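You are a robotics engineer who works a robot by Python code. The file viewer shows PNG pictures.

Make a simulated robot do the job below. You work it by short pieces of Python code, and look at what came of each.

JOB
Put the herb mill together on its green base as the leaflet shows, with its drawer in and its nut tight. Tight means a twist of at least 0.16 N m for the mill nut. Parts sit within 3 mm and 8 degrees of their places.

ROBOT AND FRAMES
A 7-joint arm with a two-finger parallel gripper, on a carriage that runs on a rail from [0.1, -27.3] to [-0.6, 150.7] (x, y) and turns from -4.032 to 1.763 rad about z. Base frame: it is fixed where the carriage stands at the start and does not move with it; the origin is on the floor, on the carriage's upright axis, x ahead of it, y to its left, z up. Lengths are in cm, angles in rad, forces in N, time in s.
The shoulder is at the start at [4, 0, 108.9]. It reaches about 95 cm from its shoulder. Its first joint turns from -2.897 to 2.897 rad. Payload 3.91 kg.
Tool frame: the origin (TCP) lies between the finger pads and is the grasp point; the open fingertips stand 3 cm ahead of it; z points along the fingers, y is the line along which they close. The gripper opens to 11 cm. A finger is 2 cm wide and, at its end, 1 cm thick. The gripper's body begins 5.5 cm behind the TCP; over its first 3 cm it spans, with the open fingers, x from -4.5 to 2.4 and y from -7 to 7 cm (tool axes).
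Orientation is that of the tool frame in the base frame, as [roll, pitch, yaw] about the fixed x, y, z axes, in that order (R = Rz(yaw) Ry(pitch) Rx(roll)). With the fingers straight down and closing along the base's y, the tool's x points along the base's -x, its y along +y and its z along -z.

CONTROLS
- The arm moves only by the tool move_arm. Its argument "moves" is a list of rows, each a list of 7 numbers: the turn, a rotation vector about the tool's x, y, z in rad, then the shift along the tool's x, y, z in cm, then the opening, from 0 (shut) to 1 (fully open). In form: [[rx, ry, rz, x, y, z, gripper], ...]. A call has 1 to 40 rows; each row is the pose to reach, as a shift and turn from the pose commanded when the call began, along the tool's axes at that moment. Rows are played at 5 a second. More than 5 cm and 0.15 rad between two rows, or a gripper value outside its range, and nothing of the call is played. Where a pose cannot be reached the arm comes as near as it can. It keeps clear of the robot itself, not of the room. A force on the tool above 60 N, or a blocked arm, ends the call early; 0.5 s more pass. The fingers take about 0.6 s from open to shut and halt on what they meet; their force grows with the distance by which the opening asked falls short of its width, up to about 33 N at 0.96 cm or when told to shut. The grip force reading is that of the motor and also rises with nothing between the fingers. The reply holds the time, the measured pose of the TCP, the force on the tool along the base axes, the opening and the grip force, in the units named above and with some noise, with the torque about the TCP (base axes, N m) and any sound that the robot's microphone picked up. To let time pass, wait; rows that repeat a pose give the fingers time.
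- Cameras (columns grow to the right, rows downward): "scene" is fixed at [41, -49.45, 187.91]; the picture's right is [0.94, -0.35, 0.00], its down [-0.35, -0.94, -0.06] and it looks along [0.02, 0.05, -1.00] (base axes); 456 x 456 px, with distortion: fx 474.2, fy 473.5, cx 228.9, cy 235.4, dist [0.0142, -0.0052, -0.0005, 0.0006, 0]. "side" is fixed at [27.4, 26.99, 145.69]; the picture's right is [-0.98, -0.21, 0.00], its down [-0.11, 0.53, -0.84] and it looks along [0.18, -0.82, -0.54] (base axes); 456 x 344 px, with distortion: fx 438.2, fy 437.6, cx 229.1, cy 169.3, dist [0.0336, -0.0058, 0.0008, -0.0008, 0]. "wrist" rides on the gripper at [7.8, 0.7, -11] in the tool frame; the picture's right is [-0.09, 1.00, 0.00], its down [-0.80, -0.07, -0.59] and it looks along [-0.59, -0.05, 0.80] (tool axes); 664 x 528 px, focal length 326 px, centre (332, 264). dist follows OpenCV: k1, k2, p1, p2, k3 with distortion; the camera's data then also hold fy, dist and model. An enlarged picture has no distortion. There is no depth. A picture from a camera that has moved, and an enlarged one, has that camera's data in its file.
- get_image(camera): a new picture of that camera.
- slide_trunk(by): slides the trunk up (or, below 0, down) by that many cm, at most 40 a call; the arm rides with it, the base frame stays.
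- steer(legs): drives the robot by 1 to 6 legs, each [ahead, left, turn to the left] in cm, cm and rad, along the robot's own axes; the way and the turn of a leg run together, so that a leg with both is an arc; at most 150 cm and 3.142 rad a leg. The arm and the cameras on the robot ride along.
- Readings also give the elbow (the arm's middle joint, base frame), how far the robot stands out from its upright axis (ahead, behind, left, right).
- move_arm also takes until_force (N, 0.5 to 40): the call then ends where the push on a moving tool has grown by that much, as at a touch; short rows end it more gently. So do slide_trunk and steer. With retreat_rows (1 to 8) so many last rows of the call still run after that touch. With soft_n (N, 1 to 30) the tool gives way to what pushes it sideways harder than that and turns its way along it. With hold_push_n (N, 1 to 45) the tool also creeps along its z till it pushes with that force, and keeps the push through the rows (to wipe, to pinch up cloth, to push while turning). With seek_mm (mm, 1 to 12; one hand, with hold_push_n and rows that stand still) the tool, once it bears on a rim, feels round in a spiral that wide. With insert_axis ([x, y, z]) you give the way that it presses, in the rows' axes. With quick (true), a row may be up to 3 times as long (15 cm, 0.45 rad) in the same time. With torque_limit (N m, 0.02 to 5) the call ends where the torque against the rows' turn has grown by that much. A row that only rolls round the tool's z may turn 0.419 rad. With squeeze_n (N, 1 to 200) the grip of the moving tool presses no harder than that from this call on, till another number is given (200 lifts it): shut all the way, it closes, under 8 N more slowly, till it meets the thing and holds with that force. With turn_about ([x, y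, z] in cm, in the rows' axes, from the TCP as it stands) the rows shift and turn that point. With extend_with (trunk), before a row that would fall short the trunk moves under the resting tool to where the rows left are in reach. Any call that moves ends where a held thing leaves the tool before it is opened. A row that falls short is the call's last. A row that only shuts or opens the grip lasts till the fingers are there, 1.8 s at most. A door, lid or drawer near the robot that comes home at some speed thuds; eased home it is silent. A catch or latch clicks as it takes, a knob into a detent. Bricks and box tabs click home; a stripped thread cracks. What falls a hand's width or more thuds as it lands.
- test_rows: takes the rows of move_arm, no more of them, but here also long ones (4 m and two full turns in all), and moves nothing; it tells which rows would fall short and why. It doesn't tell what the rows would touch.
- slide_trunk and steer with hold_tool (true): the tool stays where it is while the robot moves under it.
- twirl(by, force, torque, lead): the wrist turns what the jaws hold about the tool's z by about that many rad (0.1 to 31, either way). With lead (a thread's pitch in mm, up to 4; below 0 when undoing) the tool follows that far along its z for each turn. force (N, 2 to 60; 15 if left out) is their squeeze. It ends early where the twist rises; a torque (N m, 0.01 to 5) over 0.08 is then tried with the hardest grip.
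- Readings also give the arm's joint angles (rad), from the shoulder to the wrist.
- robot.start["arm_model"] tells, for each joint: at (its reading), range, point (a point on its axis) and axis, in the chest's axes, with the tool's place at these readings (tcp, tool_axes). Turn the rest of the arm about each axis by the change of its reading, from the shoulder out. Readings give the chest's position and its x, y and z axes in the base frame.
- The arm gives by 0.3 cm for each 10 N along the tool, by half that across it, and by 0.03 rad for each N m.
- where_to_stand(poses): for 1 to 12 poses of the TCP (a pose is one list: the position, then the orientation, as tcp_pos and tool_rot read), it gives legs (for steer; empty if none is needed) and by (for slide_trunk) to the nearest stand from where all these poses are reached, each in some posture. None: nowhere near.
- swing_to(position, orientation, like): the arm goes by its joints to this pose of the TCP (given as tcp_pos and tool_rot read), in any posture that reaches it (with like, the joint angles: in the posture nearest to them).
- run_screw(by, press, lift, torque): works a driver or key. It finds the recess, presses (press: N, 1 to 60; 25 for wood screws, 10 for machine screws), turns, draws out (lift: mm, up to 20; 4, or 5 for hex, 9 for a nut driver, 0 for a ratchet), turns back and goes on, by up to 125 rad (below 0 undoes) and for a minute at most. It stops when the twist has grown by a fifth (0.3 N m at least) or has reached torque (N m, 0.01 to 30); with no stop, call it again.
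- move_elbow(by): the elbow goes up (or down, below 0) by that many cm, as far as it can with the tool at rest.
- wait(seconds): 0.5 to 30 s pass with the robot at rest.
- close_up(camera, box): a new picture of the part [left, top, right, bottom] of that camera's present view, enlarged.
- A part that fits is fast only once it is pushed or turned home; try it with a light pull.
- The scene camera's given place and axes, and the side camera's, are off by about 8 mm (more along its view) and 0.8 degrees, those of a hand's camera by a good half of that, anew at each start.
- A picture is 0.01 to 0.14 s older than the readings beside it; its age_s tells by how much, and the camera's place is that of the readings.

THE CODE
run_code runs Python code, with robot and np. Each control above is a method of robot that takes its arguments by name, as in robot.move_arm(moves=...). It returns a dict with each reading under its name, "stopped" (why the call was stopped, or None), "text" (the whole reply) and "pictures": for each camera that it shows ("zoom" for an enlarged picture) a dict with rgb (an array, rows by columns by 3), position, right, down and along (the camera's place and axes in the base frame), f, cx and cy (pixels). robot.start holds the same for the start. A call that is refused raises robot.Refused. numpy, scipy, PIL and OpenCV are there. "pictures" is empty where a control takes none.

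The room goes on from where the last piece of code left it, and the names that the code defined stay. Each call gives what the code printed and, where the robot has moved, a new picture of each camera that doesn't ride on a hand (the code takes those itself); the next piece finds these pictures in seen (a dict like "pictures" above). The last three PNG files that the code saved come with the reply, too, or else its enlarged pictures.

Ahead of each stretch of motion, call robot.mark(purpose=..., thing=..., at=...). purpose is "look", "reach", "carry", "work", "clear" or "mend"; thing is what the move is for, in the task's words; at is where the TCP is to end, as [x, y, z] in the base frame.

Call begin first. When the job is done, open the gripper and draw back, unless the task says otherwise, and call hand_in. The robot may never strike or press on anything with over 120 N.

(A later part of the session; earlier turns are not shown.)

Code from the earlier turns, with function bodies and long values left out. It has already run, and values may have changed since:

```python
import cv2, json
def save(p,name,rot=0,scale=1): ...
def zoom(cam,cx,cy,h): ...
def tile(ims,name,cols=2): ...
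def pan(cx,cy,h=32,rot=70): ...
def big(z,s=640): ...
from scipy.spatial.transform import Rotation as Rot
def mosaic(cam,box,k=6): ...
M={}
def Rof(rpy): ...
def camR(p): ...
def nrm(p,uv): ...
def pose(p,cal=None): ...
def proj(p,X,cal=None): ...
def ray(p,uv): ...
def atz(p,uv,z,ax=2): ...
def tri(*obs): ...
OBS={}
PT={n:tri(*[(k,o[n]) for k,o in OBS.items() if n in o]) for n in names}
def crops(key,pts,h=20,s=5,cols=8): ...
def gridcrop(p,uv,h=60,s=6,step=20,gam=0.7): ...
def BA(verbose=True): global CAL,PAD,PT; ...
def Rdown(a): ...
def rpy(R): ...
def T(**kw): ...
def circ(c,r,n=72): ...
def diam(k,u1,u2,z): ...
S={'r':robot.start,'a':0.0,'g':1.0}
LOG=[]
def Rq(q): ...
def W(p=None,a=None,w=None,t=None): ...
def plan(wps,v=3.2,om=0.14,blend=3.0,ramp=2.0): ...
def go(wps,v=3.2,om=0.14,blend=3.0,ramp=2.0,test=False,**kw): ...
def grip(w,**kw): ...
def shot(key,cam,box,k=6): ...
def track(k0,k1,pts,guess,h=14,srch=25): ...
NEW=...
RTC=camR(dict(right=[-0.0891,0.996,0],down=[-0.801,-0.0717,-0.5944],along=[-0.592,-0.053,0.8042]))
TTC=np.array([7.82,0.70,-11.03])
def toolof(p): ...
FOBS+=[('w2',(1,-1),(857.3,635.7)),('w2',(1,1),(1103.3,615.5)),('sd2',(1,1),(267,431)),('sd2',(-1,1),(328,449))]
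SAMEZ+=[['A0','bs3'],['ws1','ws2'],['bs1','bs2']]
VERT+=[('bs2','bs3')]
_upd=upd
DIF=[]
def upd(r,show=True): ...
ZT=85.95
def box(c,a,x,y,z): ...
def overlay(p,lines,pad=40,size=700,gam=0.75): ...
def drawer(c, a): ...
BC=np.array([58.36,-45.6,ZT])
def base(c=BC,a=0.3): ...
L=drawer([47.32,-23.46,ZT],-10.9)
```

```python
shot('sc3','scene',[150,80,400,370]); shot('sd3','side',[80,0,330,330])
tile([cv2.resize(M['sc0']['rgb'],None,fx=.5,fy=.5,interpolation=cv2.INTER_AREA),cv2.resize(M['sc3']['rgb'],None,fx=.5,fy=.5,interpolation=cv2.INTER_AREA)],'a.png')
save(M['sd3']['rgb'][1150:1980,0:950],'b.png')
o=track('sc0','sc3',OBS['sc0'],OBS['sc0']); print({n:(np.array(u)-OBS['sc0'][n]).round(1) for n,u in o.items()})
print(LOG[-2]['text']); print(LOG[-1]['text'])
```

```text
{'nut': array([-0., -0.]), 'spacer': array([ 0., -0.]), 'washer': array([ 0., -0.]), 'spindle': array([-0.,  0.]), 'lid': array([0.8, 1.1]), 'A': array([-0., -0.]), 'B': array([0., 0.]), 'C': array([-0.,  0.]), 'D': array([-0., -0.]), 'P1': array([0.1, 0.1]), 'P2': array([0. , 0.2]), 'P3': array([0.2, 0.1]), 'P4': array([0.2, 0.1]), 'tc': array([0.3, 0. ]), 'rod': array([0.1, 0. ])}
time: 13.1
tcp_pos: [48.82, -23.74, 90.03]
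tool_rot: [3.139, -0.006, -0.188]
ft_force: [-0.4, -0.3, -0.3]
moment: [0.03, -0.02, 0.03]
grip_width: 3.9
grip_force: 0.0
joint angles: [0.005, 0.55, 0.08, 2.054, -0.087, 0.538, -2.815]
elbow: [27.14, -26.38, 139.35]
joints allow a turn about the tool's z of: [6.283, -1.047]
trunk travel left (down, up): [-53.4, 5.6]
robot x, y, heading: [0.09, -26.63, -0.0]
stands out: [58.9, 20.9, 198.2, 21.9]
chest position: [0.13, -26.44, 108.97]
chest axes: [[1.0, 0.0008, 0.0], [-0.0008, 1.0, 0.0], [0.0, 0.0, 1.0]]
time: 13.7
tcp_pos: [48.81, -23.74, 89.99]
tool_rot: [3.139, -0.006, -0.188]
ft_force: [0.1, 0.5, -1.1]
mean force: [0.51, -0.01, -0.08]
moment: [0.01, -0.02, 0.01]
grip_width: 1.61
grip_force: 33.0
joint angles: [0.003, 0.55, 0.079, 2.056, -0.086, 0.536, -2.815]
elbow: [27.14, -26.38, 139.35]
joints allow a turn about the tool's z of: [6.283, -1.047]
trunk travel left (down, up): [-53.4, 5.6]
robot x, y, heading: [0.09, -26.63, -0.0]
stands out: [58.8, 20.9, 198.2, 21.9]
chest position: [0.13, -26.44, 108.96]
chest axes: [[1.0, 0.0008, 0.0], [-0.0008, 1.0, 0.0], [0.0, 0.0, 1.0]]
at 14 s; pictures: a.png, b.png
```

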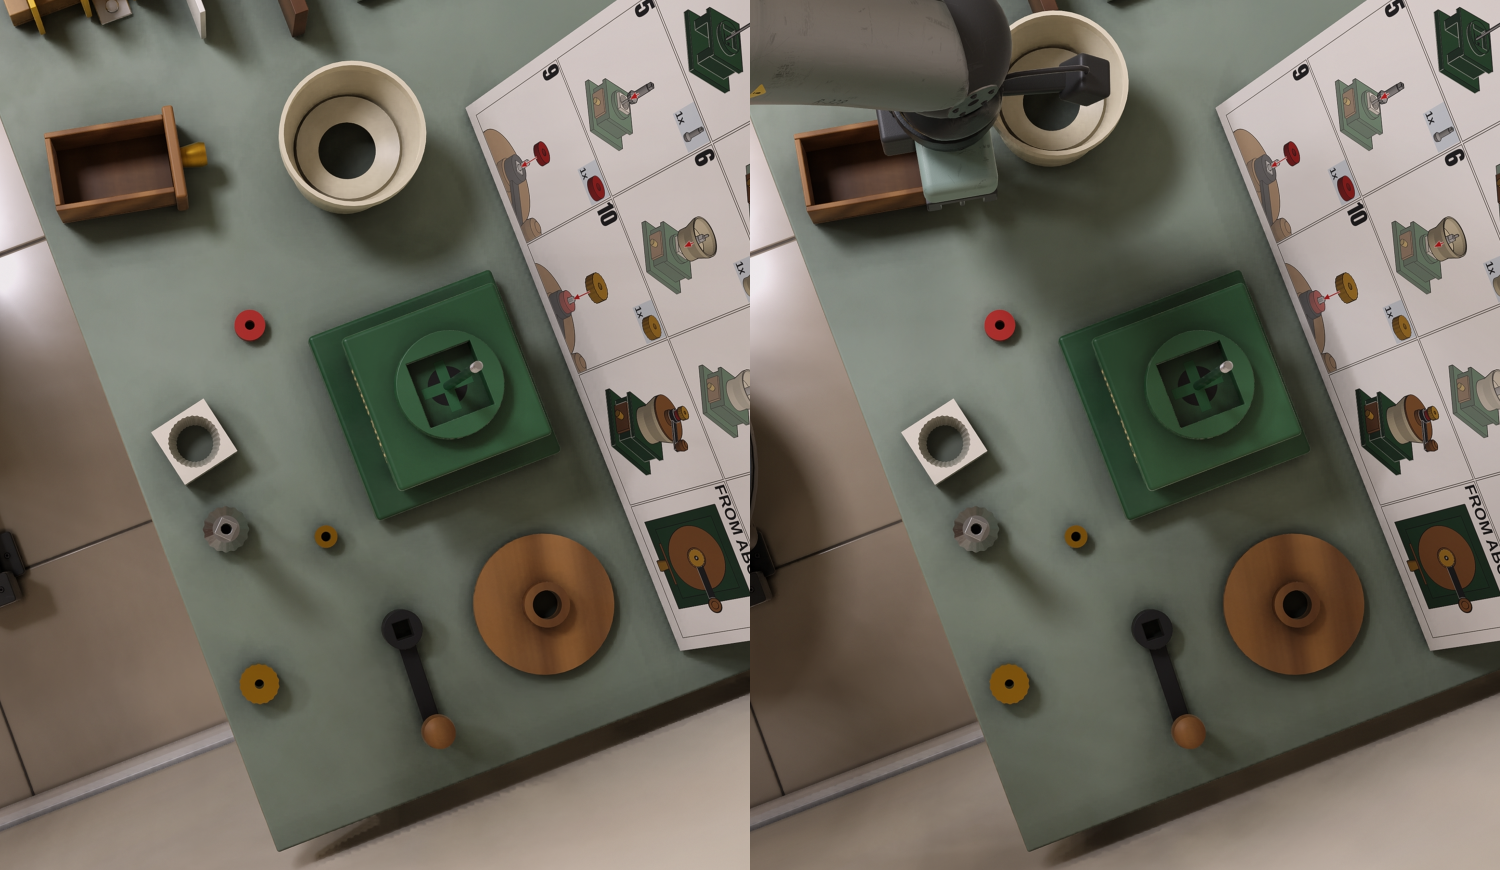

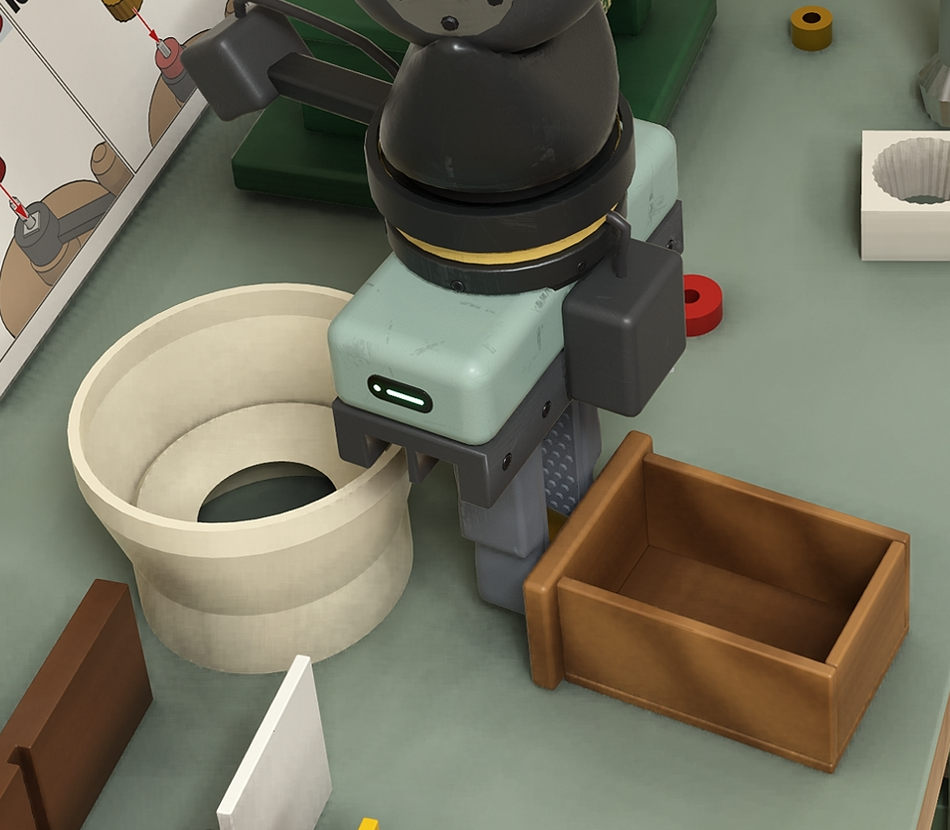

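```python
def Rz(a): return Rot.from_euler('z',a,degrees=True).as_matrix()
def Ry(a): return Rot.from_euler('y',a,degrees=True).as_matrix()
def hold(c,R): S['hp']=S['R'].T@(np.array(c)-S['p']); S['hR']=S['R'].T@R
def held(): return S['p']+S['R']@S['hp'],S['R']@S['hR']
def WP(c,R,near=0,w=None):
    Rt=R@S['hR'].T; p=np.array(c)-Rt@S['hp']
    zz=-Rt[:,2]; ax=np.cross([0,0,1],zz); n=np.linalg.norm(ax); tv=ax/max(n,1e-9)*np.arctan2(n,zz[2])
    Q=Rot.from_rotvec(-tv).as_matrix()@Rt@np.diag([-1.,1,-1]); a=np.degrees(np.arctan2(Q[1,0],Q[0,0])); a+=360*np.round((near-a)/360)
    return W(p,a,w,np.degrees(tv[:2]))
def drawerL(c,R):
    t=np.linspace(0,2*np.pi,37); o=np.zeros(3)
    L=box(o,0,(-0.7,0),(-3.25,3.25),(0,4.2))+box(o,0,(-9.1,-0.7),(-2.75,2.75),(0,4.0))+[np.c_[0*t+1.8,0.8*np.cos(t),2.2+0.8*np.sin(t)]]
    return [l@R.T+c for l in L]
hold([47.31,-23.53,ZT],Rz(-10.9))
Rpre=Ry(5)@Rz(176.3); cpre=np.array([52.3,-45.6,91.8])-Rpre@[-9.1,0,4.0]
wp=WP(cpre+[0,0,6.7],Rpre); print(wp)
robot.mark(purpose='carry',thing='drawer',at=[51.4,-45.65,91.6])
wps=[W([48.3,-24.2,99.8],160),wp]
go(wps,test=True); go(wps)
shot('sd4','side',[130,120,270,250],5); shot('w4','wrist',[130,60,530,340],3)
L=drawerL(*held())
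tile([overlay(k,L,150,800) for k in('w4','sd4')],'a.png')
```

```text
{'p': array([ 41.844, -44.9  ,  99.394]), 'a': np.float64(-3.4867023637884773), 'w': None, 't': array([0.101, 5.286])}
25 every row is in reach
t 19.2 p [ 41.986 -44.853  99.379] yaw -4.01 tilt [0.21 5.37] F [0.9, 0.6, -0.2] M [-0.01, 0.03, 0.01] w 1.61 gf 33.4 stop None
   ["joints allow a turn about the tool's z of: [4.363, -3.665]"]
at 19 s; pictures: scene, side, a.png
```

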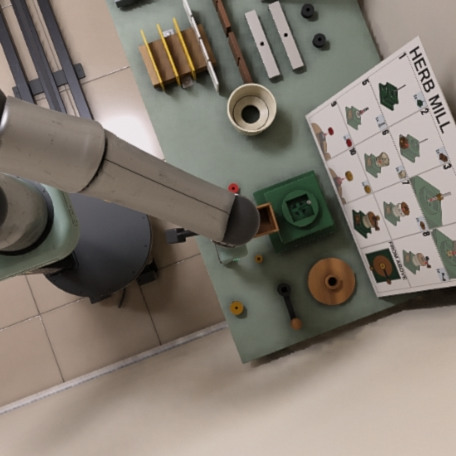

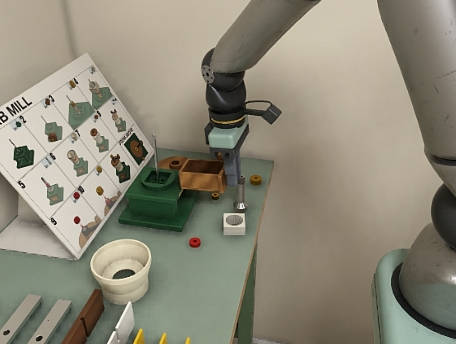

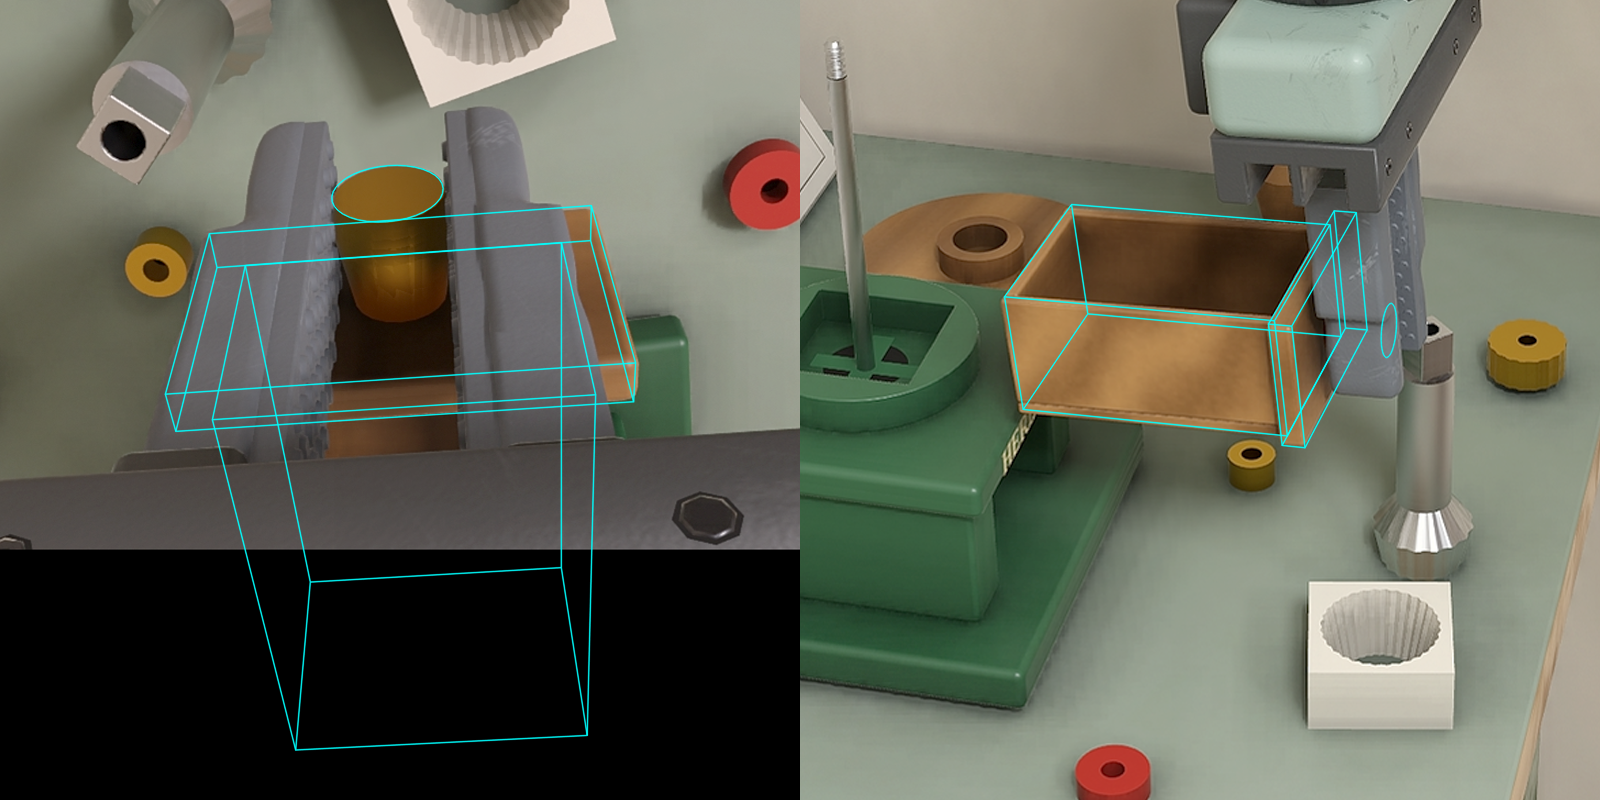

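```python
shot('w4','wrist',[0,0,664,340],3); save(M['w4'],'b.png')
shot('sc4','scene',[235,165,340,262],6)
L=drawerL(*held())
tile([overlay('sc4',L+box(BC,0.3,(-4.9,4.0),(-2.95,2.95),(9,9)),60,800),gridcrop('sd0',(610,1215),133,3,20,0.5)],'a.png')
print({n:proj(M['w4'],PT[n]).round(1) for n in ['spindle','spacer','washer','A','B','C','D','nut','crank','lid']})
```

```text
{'spindle': array([740.7, 648.5]), 'spacer': array([770.6, 766.5]), 'washer': array([1333.1,  694.1]), 'A': array([1134.6,  375.2]), 'B': array([1188.7,  556. ]), 'C': array([1020. ,  618.3]), 'D': array([953. , 449.6]), 'nut': array([366.6, 540.7]), 'crank': array([540.5, 883.6]), 'lid': array([ 594.2, 1126.5])}
at 19 s; pictures: b.png, a.png
```

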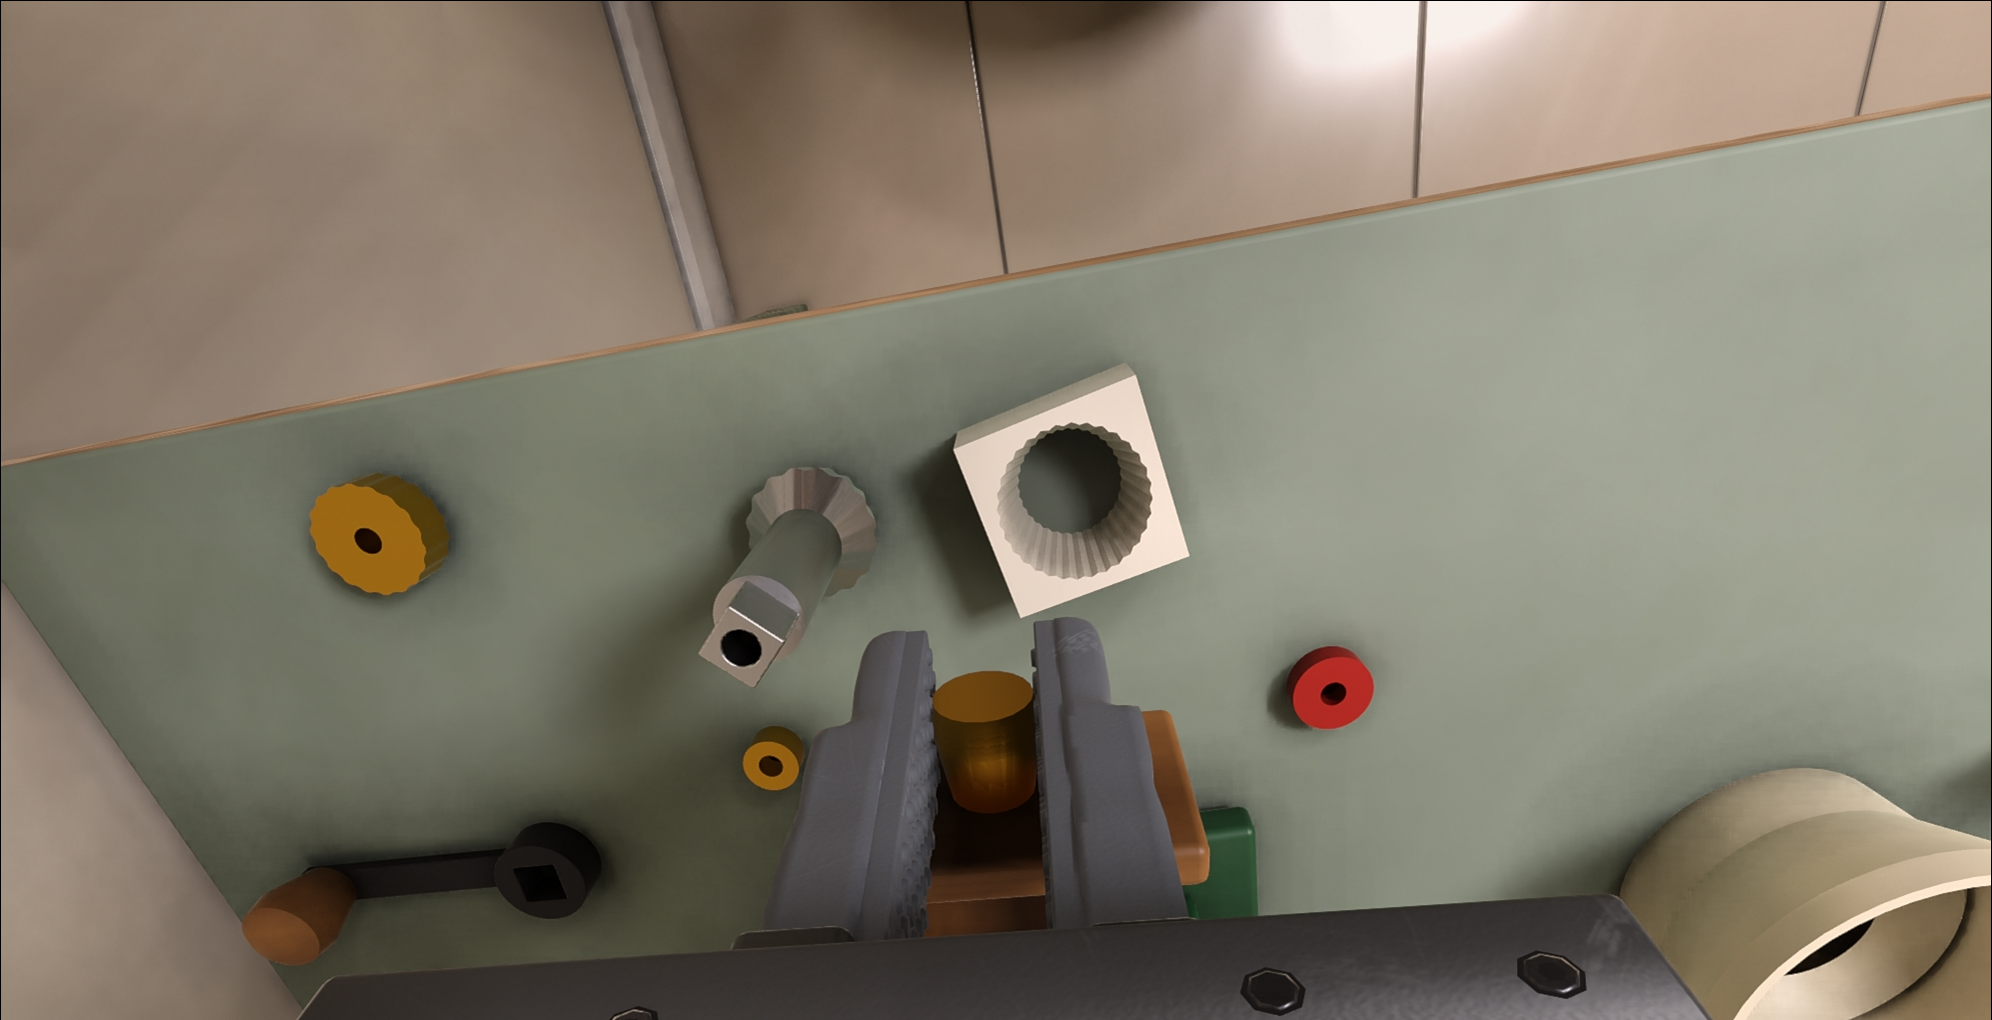

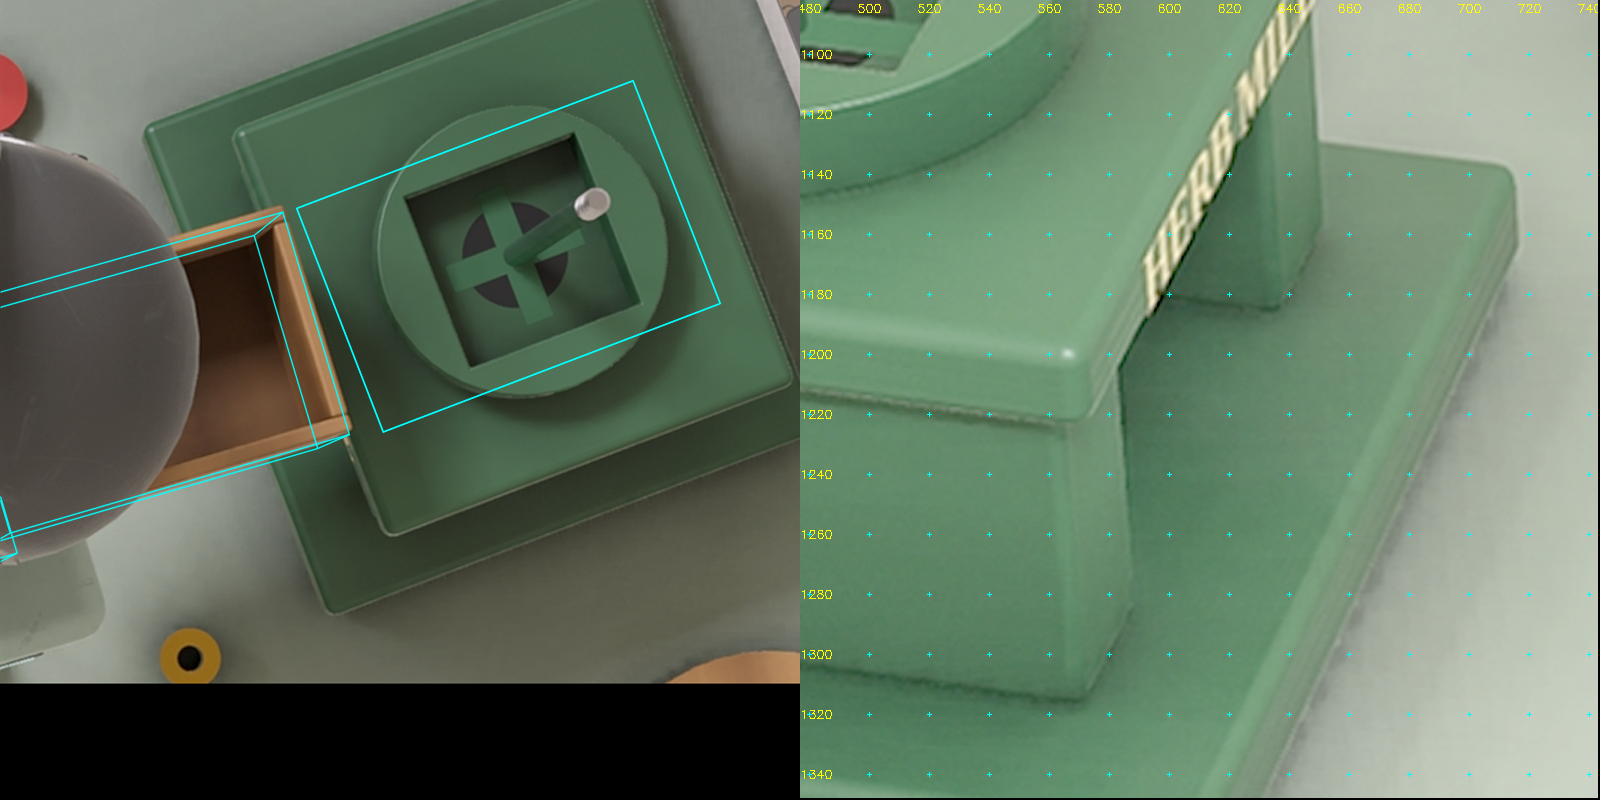

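```python
print('ceiling',atz(M['sd0'],(540,1219),-40.12,1),'floor',atz(M['sd0'],(540,1312),-40.72,1),atz(M['sd0'],(620,1183),-48.57,1))
c,R=held(); hold(c-R@[0.05,0,0],R@Rz(0.6))
Rin=Rz(180.3)
def nose(x,z=87.78): return np.array([x,-45.6+(x-58.36)*0.005,z])-Rin@[-9.1,0,0]
cpre=np.array([52.4,-45.6,91.8])-Rpre@[-9.1,0,4.0]
go([WP(cpre,Rpre),WP(nose(53.2)+[0,0,0.3],Ry(2)@Rin)],v=1.2,blend=0.3,ramp=1,until_force=4)
c,R=held(); print('nose bottom',c+R@[-9.1,0,0],'front',c)
shot('sd5','side',[130,140,270,260],6); shot('w5','wrist',[130,60,530,340],3)
L=drawerL(*held())
tile([overlay(k,L,150,800) for k in('w5','sd5')],'a.png')
```

```text
ceiling [ 53.986 -40.12   92.351] floor [ 54.518 -40.72   87.769] [ 54.043 -48.57   87.857]
t 22.8 p [ 42.645 -45.625  92.204] yaw 0.25 tilt [0.11 2.3 ] F [-0.5, 0.3, -0.9] M [0.0, 0.0, -0.05] w 1.61 gf 33.2 stop None
   ["joints allow a turn about the tool's z of: [4.363, -3.491]"]
nose bottom [ 53.066 -45.543  87.858] front [ 43.972 -45.644  88.176]
at 23 s; pictures: scene, side, a.png
```

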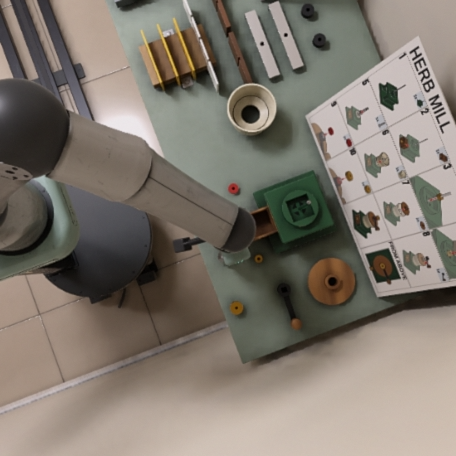

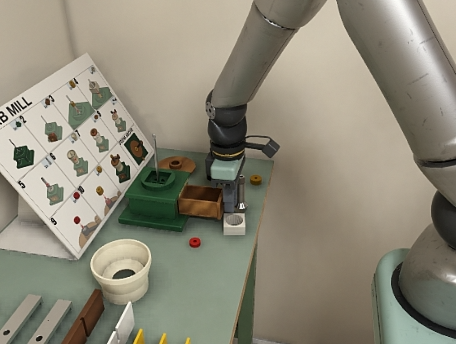

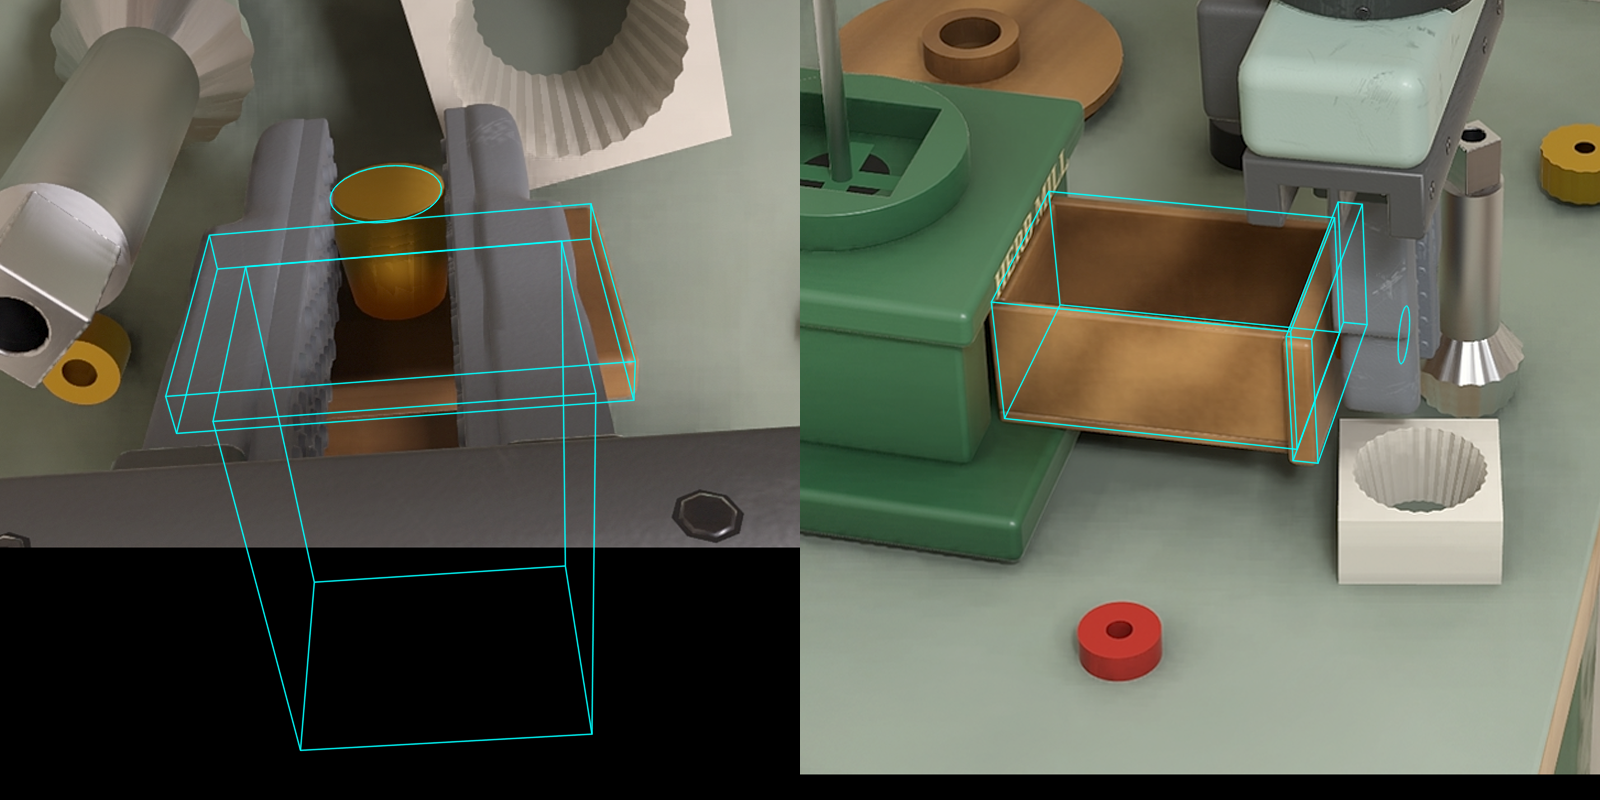

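```python
def creep(wps,d,step=0.06,v=0.5,blend=0.5,ramp=1,om=0.14,**kw):
    # path through wps, then on by the vector d in short rows, all in one call
    if wps: rows,Q=plan(wps,v,om,blend,ramp); S['a']=Q[-1,3]; S['g']=float(Q[-1,6]); last=np.array(rows[-1])
    else: rows=[]; last=np.r_[np.zeros(6),S['g']]
    d=np.array(d,float); n=int(np.ceil(np.linalg.norm(d)/step))
    for i in range(1,n+1):
        x=last.copy(); x[3:6]+=S['R'].T@d*i/n; rows.append(x.tolist())
    return upd(robot.move_arm(moves=rows,**kw))
robot.mark(purpose='work',thing='drawer',at=[51.4,-45.65,91.9])
creep([WP(nose(54.0,87.95),Rin),WP(nose(61.5,87.9),Rin)],[0.7,0,0],until_force=3.5)
c,R=held(); print('nose bottom',c+R@[-9.1,0,0],'front',c)
shot('sd6','side',[110,125,250,245],6); shot('w6','wrist',[130,60,530,340],3)
L=drawerL(*held())
tile([overlay(k,L+[circ(BC+[0,0,8.6],3.6)],150,800) for k in('w6','sd6')],'a.png')
```

```text
t 23.8 p [ 42.753 -45.621  91.984] yaw 0.17 tilt [0.03 1.54] F [0.1, -1.2, 0.2] M [0.0, 0.0, 0.0] w 1.61 gf 32.2 stop stopped in row 3: the force on the tool changed by as much as was asked; the commanded pose now lies on the row's line, as far along as the tool got
   ["joints allow a turn about the tool's z of: [4.538, -3.491]", "stopped in row 3: the force on the tool changed by as much as was asked; the commanded pose now lies on the row's line, as far along as the tool got"]
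nose bottom [ 53.231 -45.559  87.775] front [ 44.133 -45.646  87.973]
at 24 s; pictures: scene, side, a.png
```

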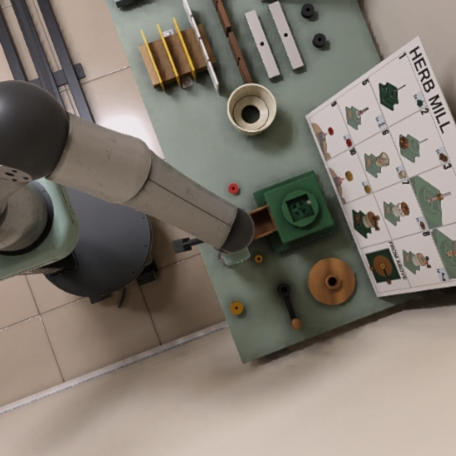

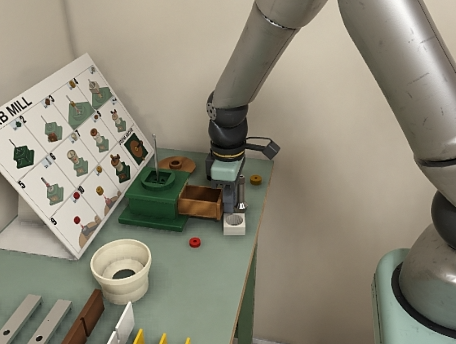

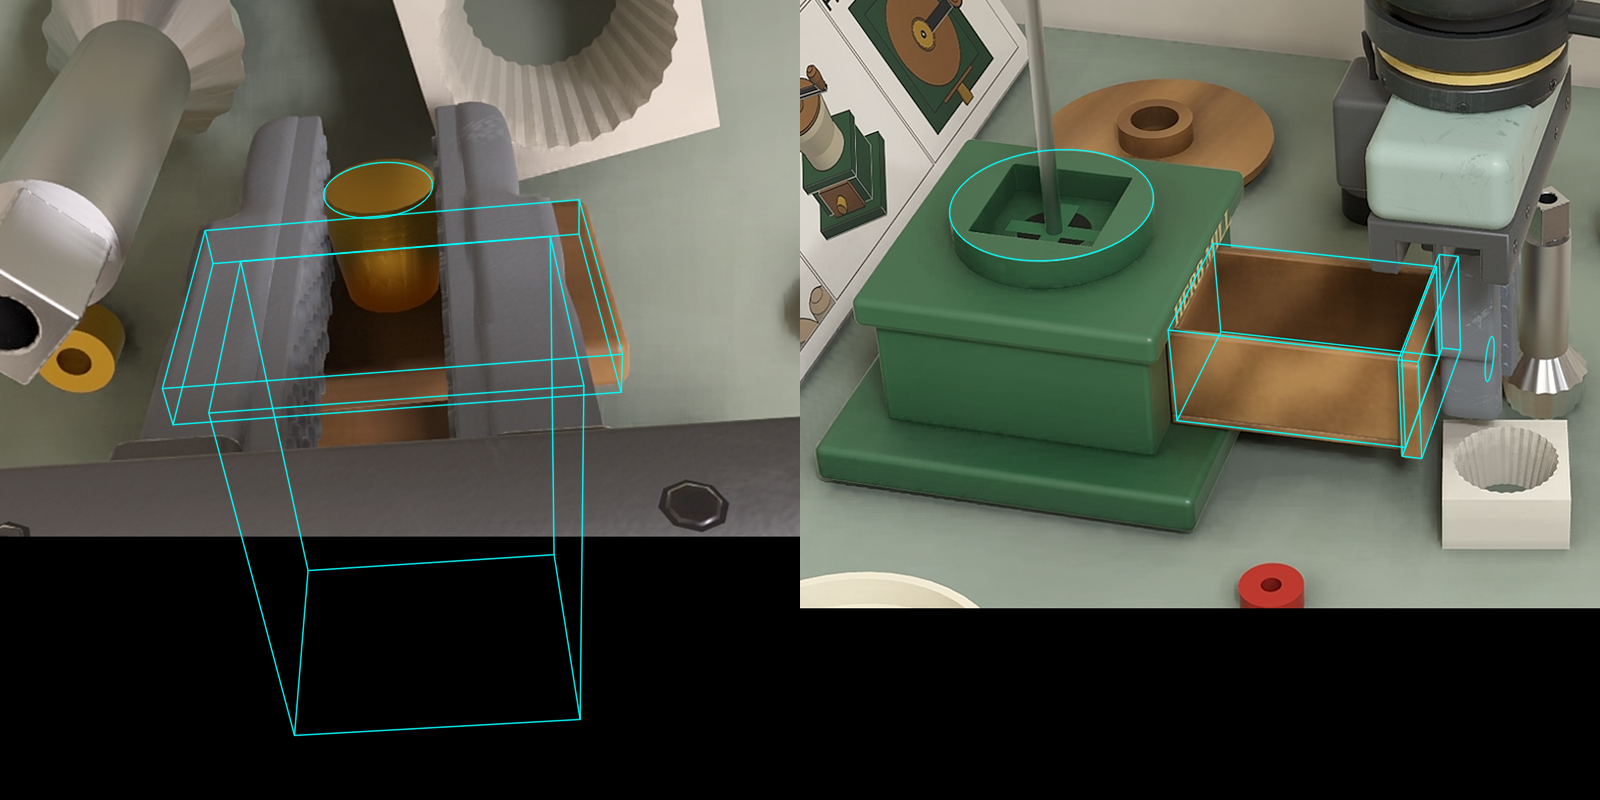

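```python
shot('sc6','scene',[235,165,340,262],6)
z=zoom('side',186,203,22); z['cam']='side'
z['rgb']=(255*(z['rgb']/255)**0.6).astype(np.uint8)
L=drawerL(*held())
slot=box(BC,0.3,(-4.9,-4.9),(-2.95,2.95),(1.75,6.35))
tile([big(z,1000).crop((100,0,900,760)),overlay('sd6',slot,70,800,0.6),overlay('sc6',slot,70,800,0.6),overlay('sc6',[l for l in L[6:12]],10,800,0.6)],'a.png')
tile([gridcrop('w5',(650,610),200,2,50),gridcrop('w6',(650,610),200,2,50)],'b.png')
```

```text
at 24 s; pictures: a.png, b.png
```

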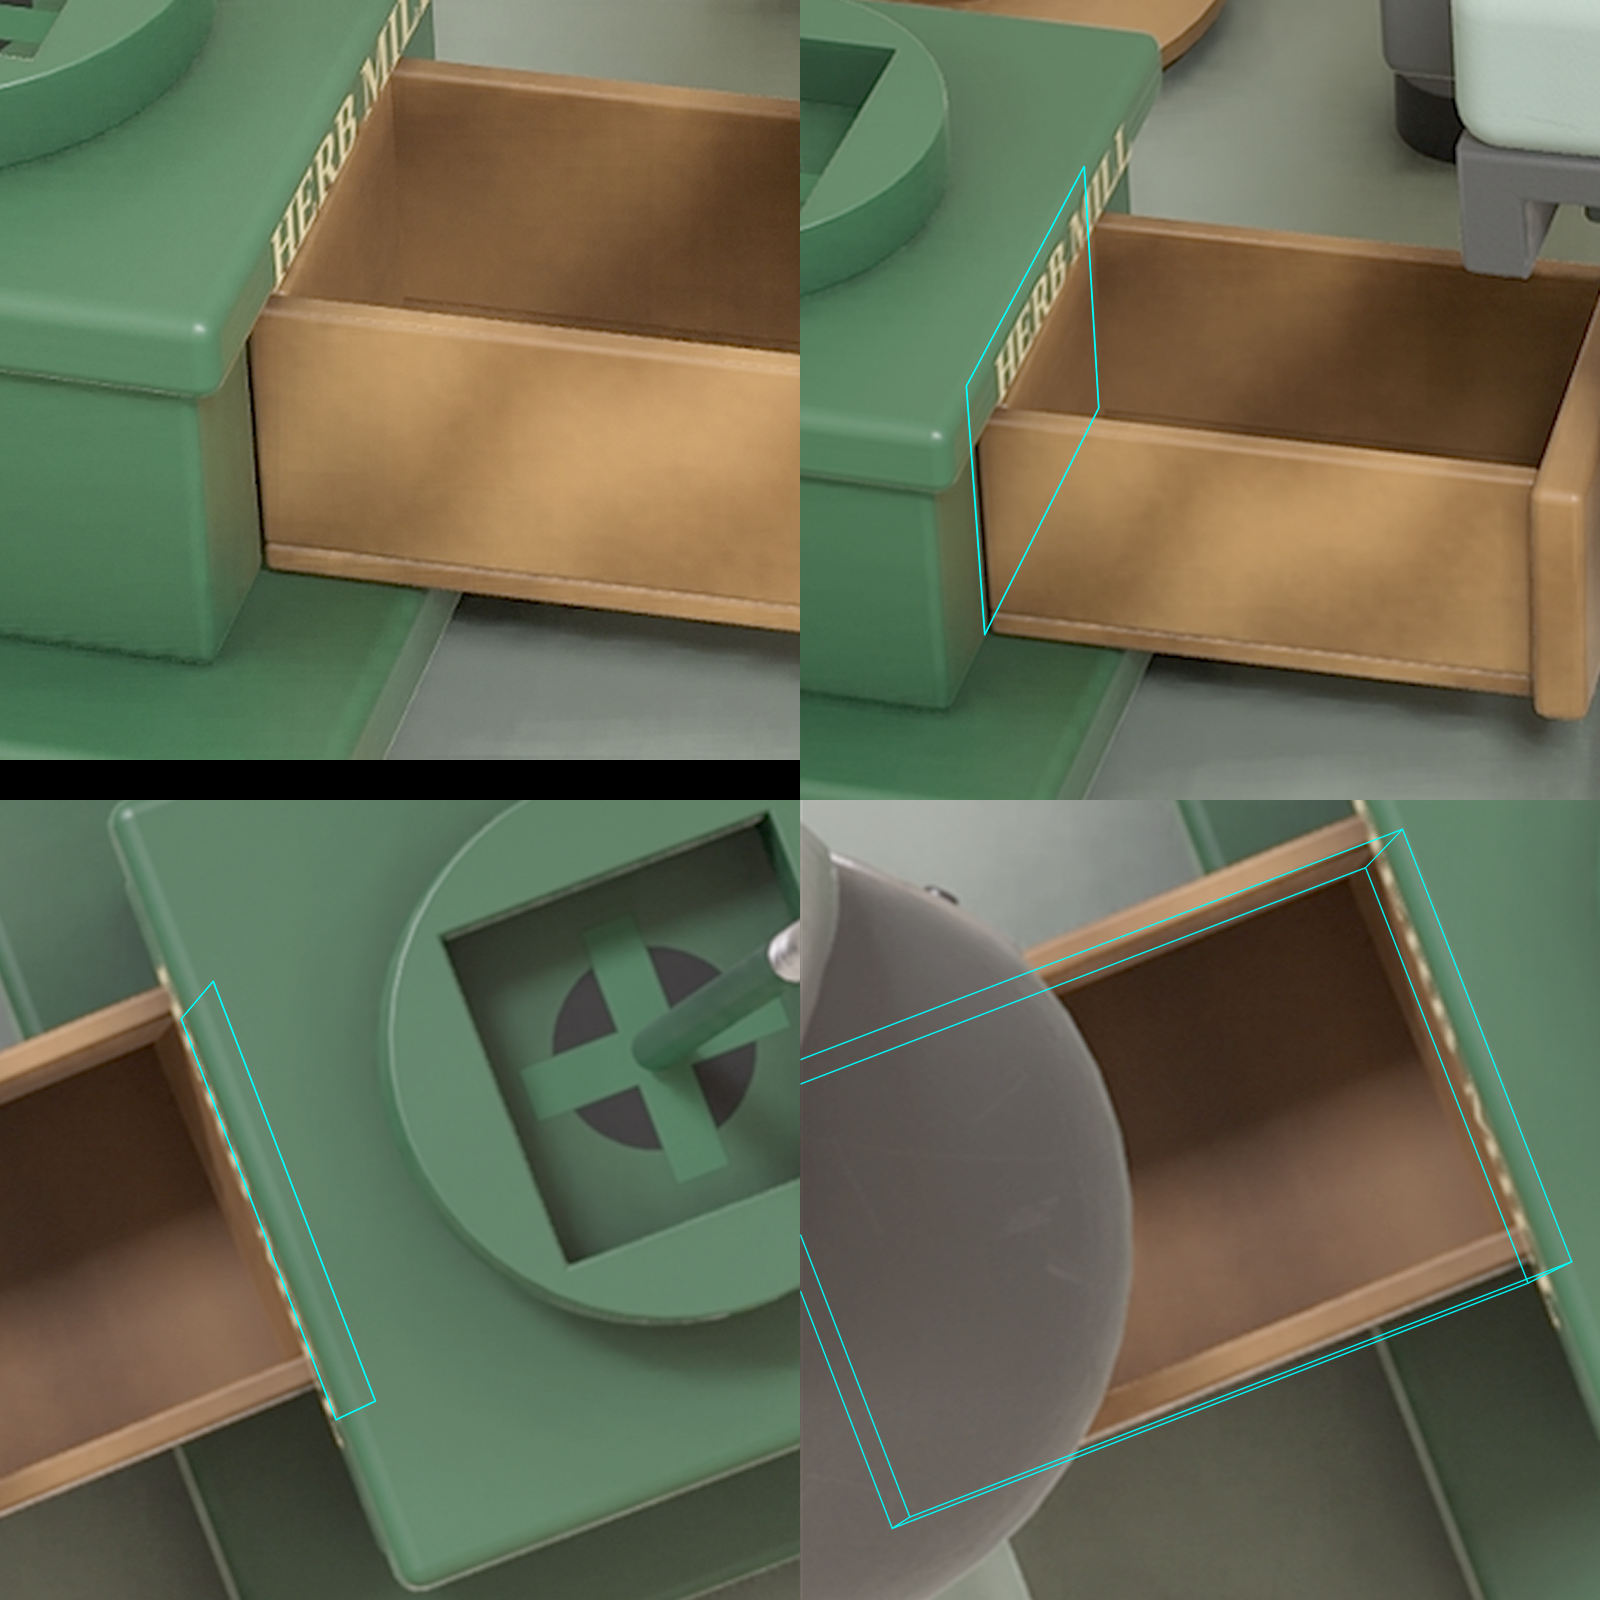

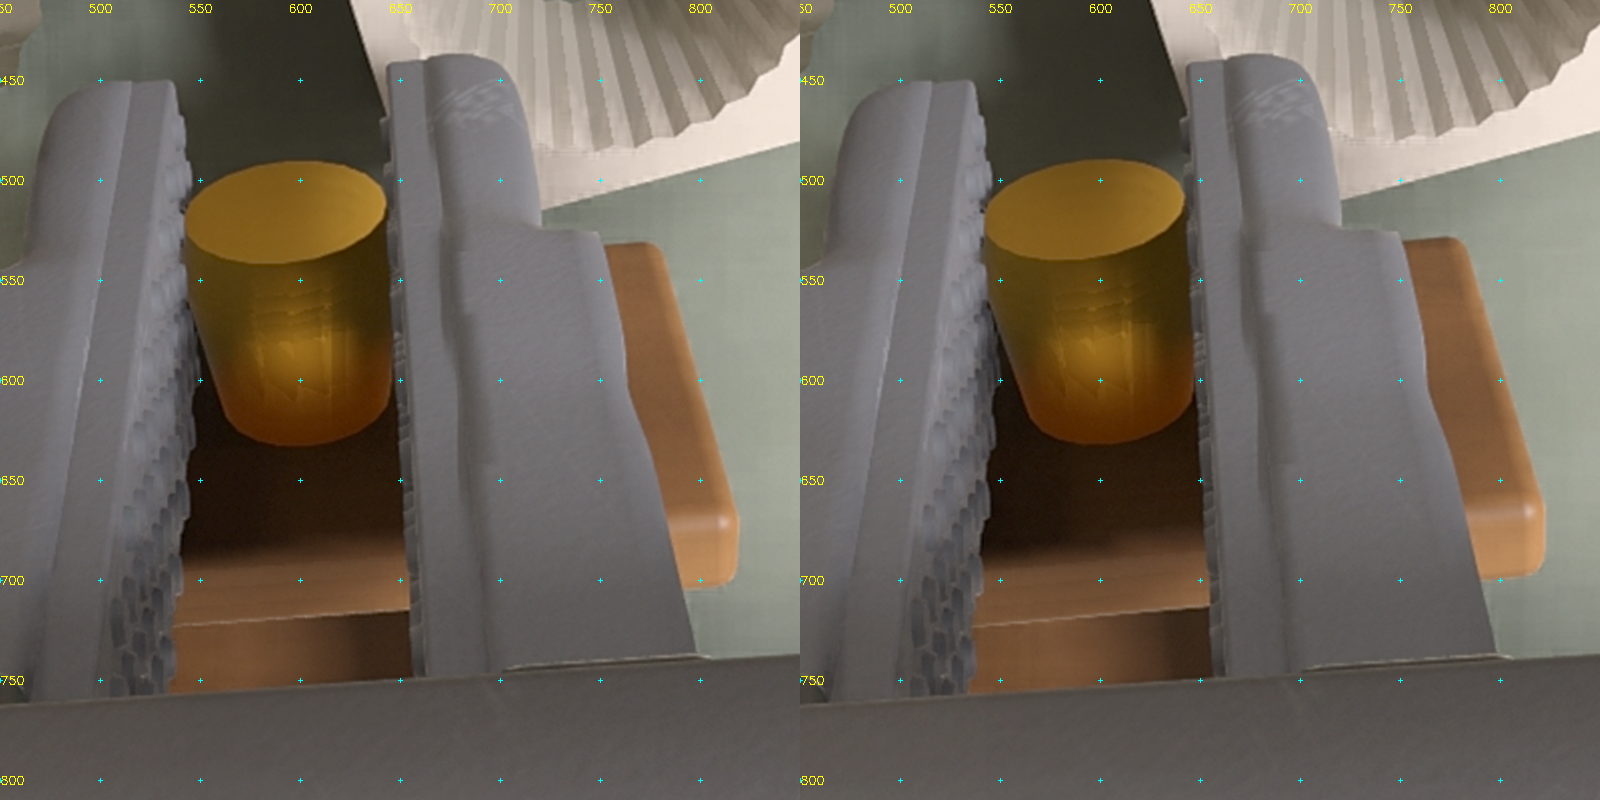

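```python
def ortho(p,c,h,size=700,step=1.0,gam=0.7,lines=(),u=(1,0,0),v=(0,1,0)):
    p=M[p] if isinstance(p,str) else p; c=np.array(c,float); u=np.array(u,float); v=np.array(v,float)
    t=(np.arange(size)-size/2)*2*h/size
    X=c+t[None,:,None]*u-t[:,None,None]*v
    U=proj(p,X).astype(np.float32); im=cv2.remap(p['rgb'],U[...,0],U[...,1],cv2.INTER_CUBIC)
    im=(255*(im/255)**gam).astype(np.uint8); s=size/(2*h); cu,cv_=c@u,c@v
    xs=np.arange(np.ceil((cu-h)/step)*step,cu+h,step); ys=np.arange(np.ceil((cv_-h)/step)*step,cv_+h,step)
    for x in xs:
        px=int(round((x-cu)*s+size/2)); cv2.putText(im,'%g'%round(x,2),(px-12,12),0,0.4,(255,255,0),1)
        for y in ys: cv2.drawMarker(im,(px,int(round(size/2-(y-cv_)*s))),(255,255,0),cv2.MARKER_CROSS,5,1)
    for y in ys: cv2.putText(im,'%g'%round(y,2),(0,int(size/2-(y-cv_)*s)+4),0,0.4,(255,255,0),1)
    for l in lines:
        q=np.c_[(l-c)@u*s+size/2,size/2-(l-c)@v*s]; cv2.polylines(im,[np.round(q*16).astype(np.int32)],False,(0,255,255),1,cv2.LINE_AA,4)
    return im
tile([ortho('sc6',[53,-45.6,91.75],6,720),ortho('sc6',[56,-45.6,93.2],6,720),ortho('sd0',[53,-45.6,87.75],6,720,gam=0.5),ortho('w0',[53,-45.6,87.75],6,720,gam=0.5)],'a.png')
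```

```text
at 24 s; pictures: a.png
```

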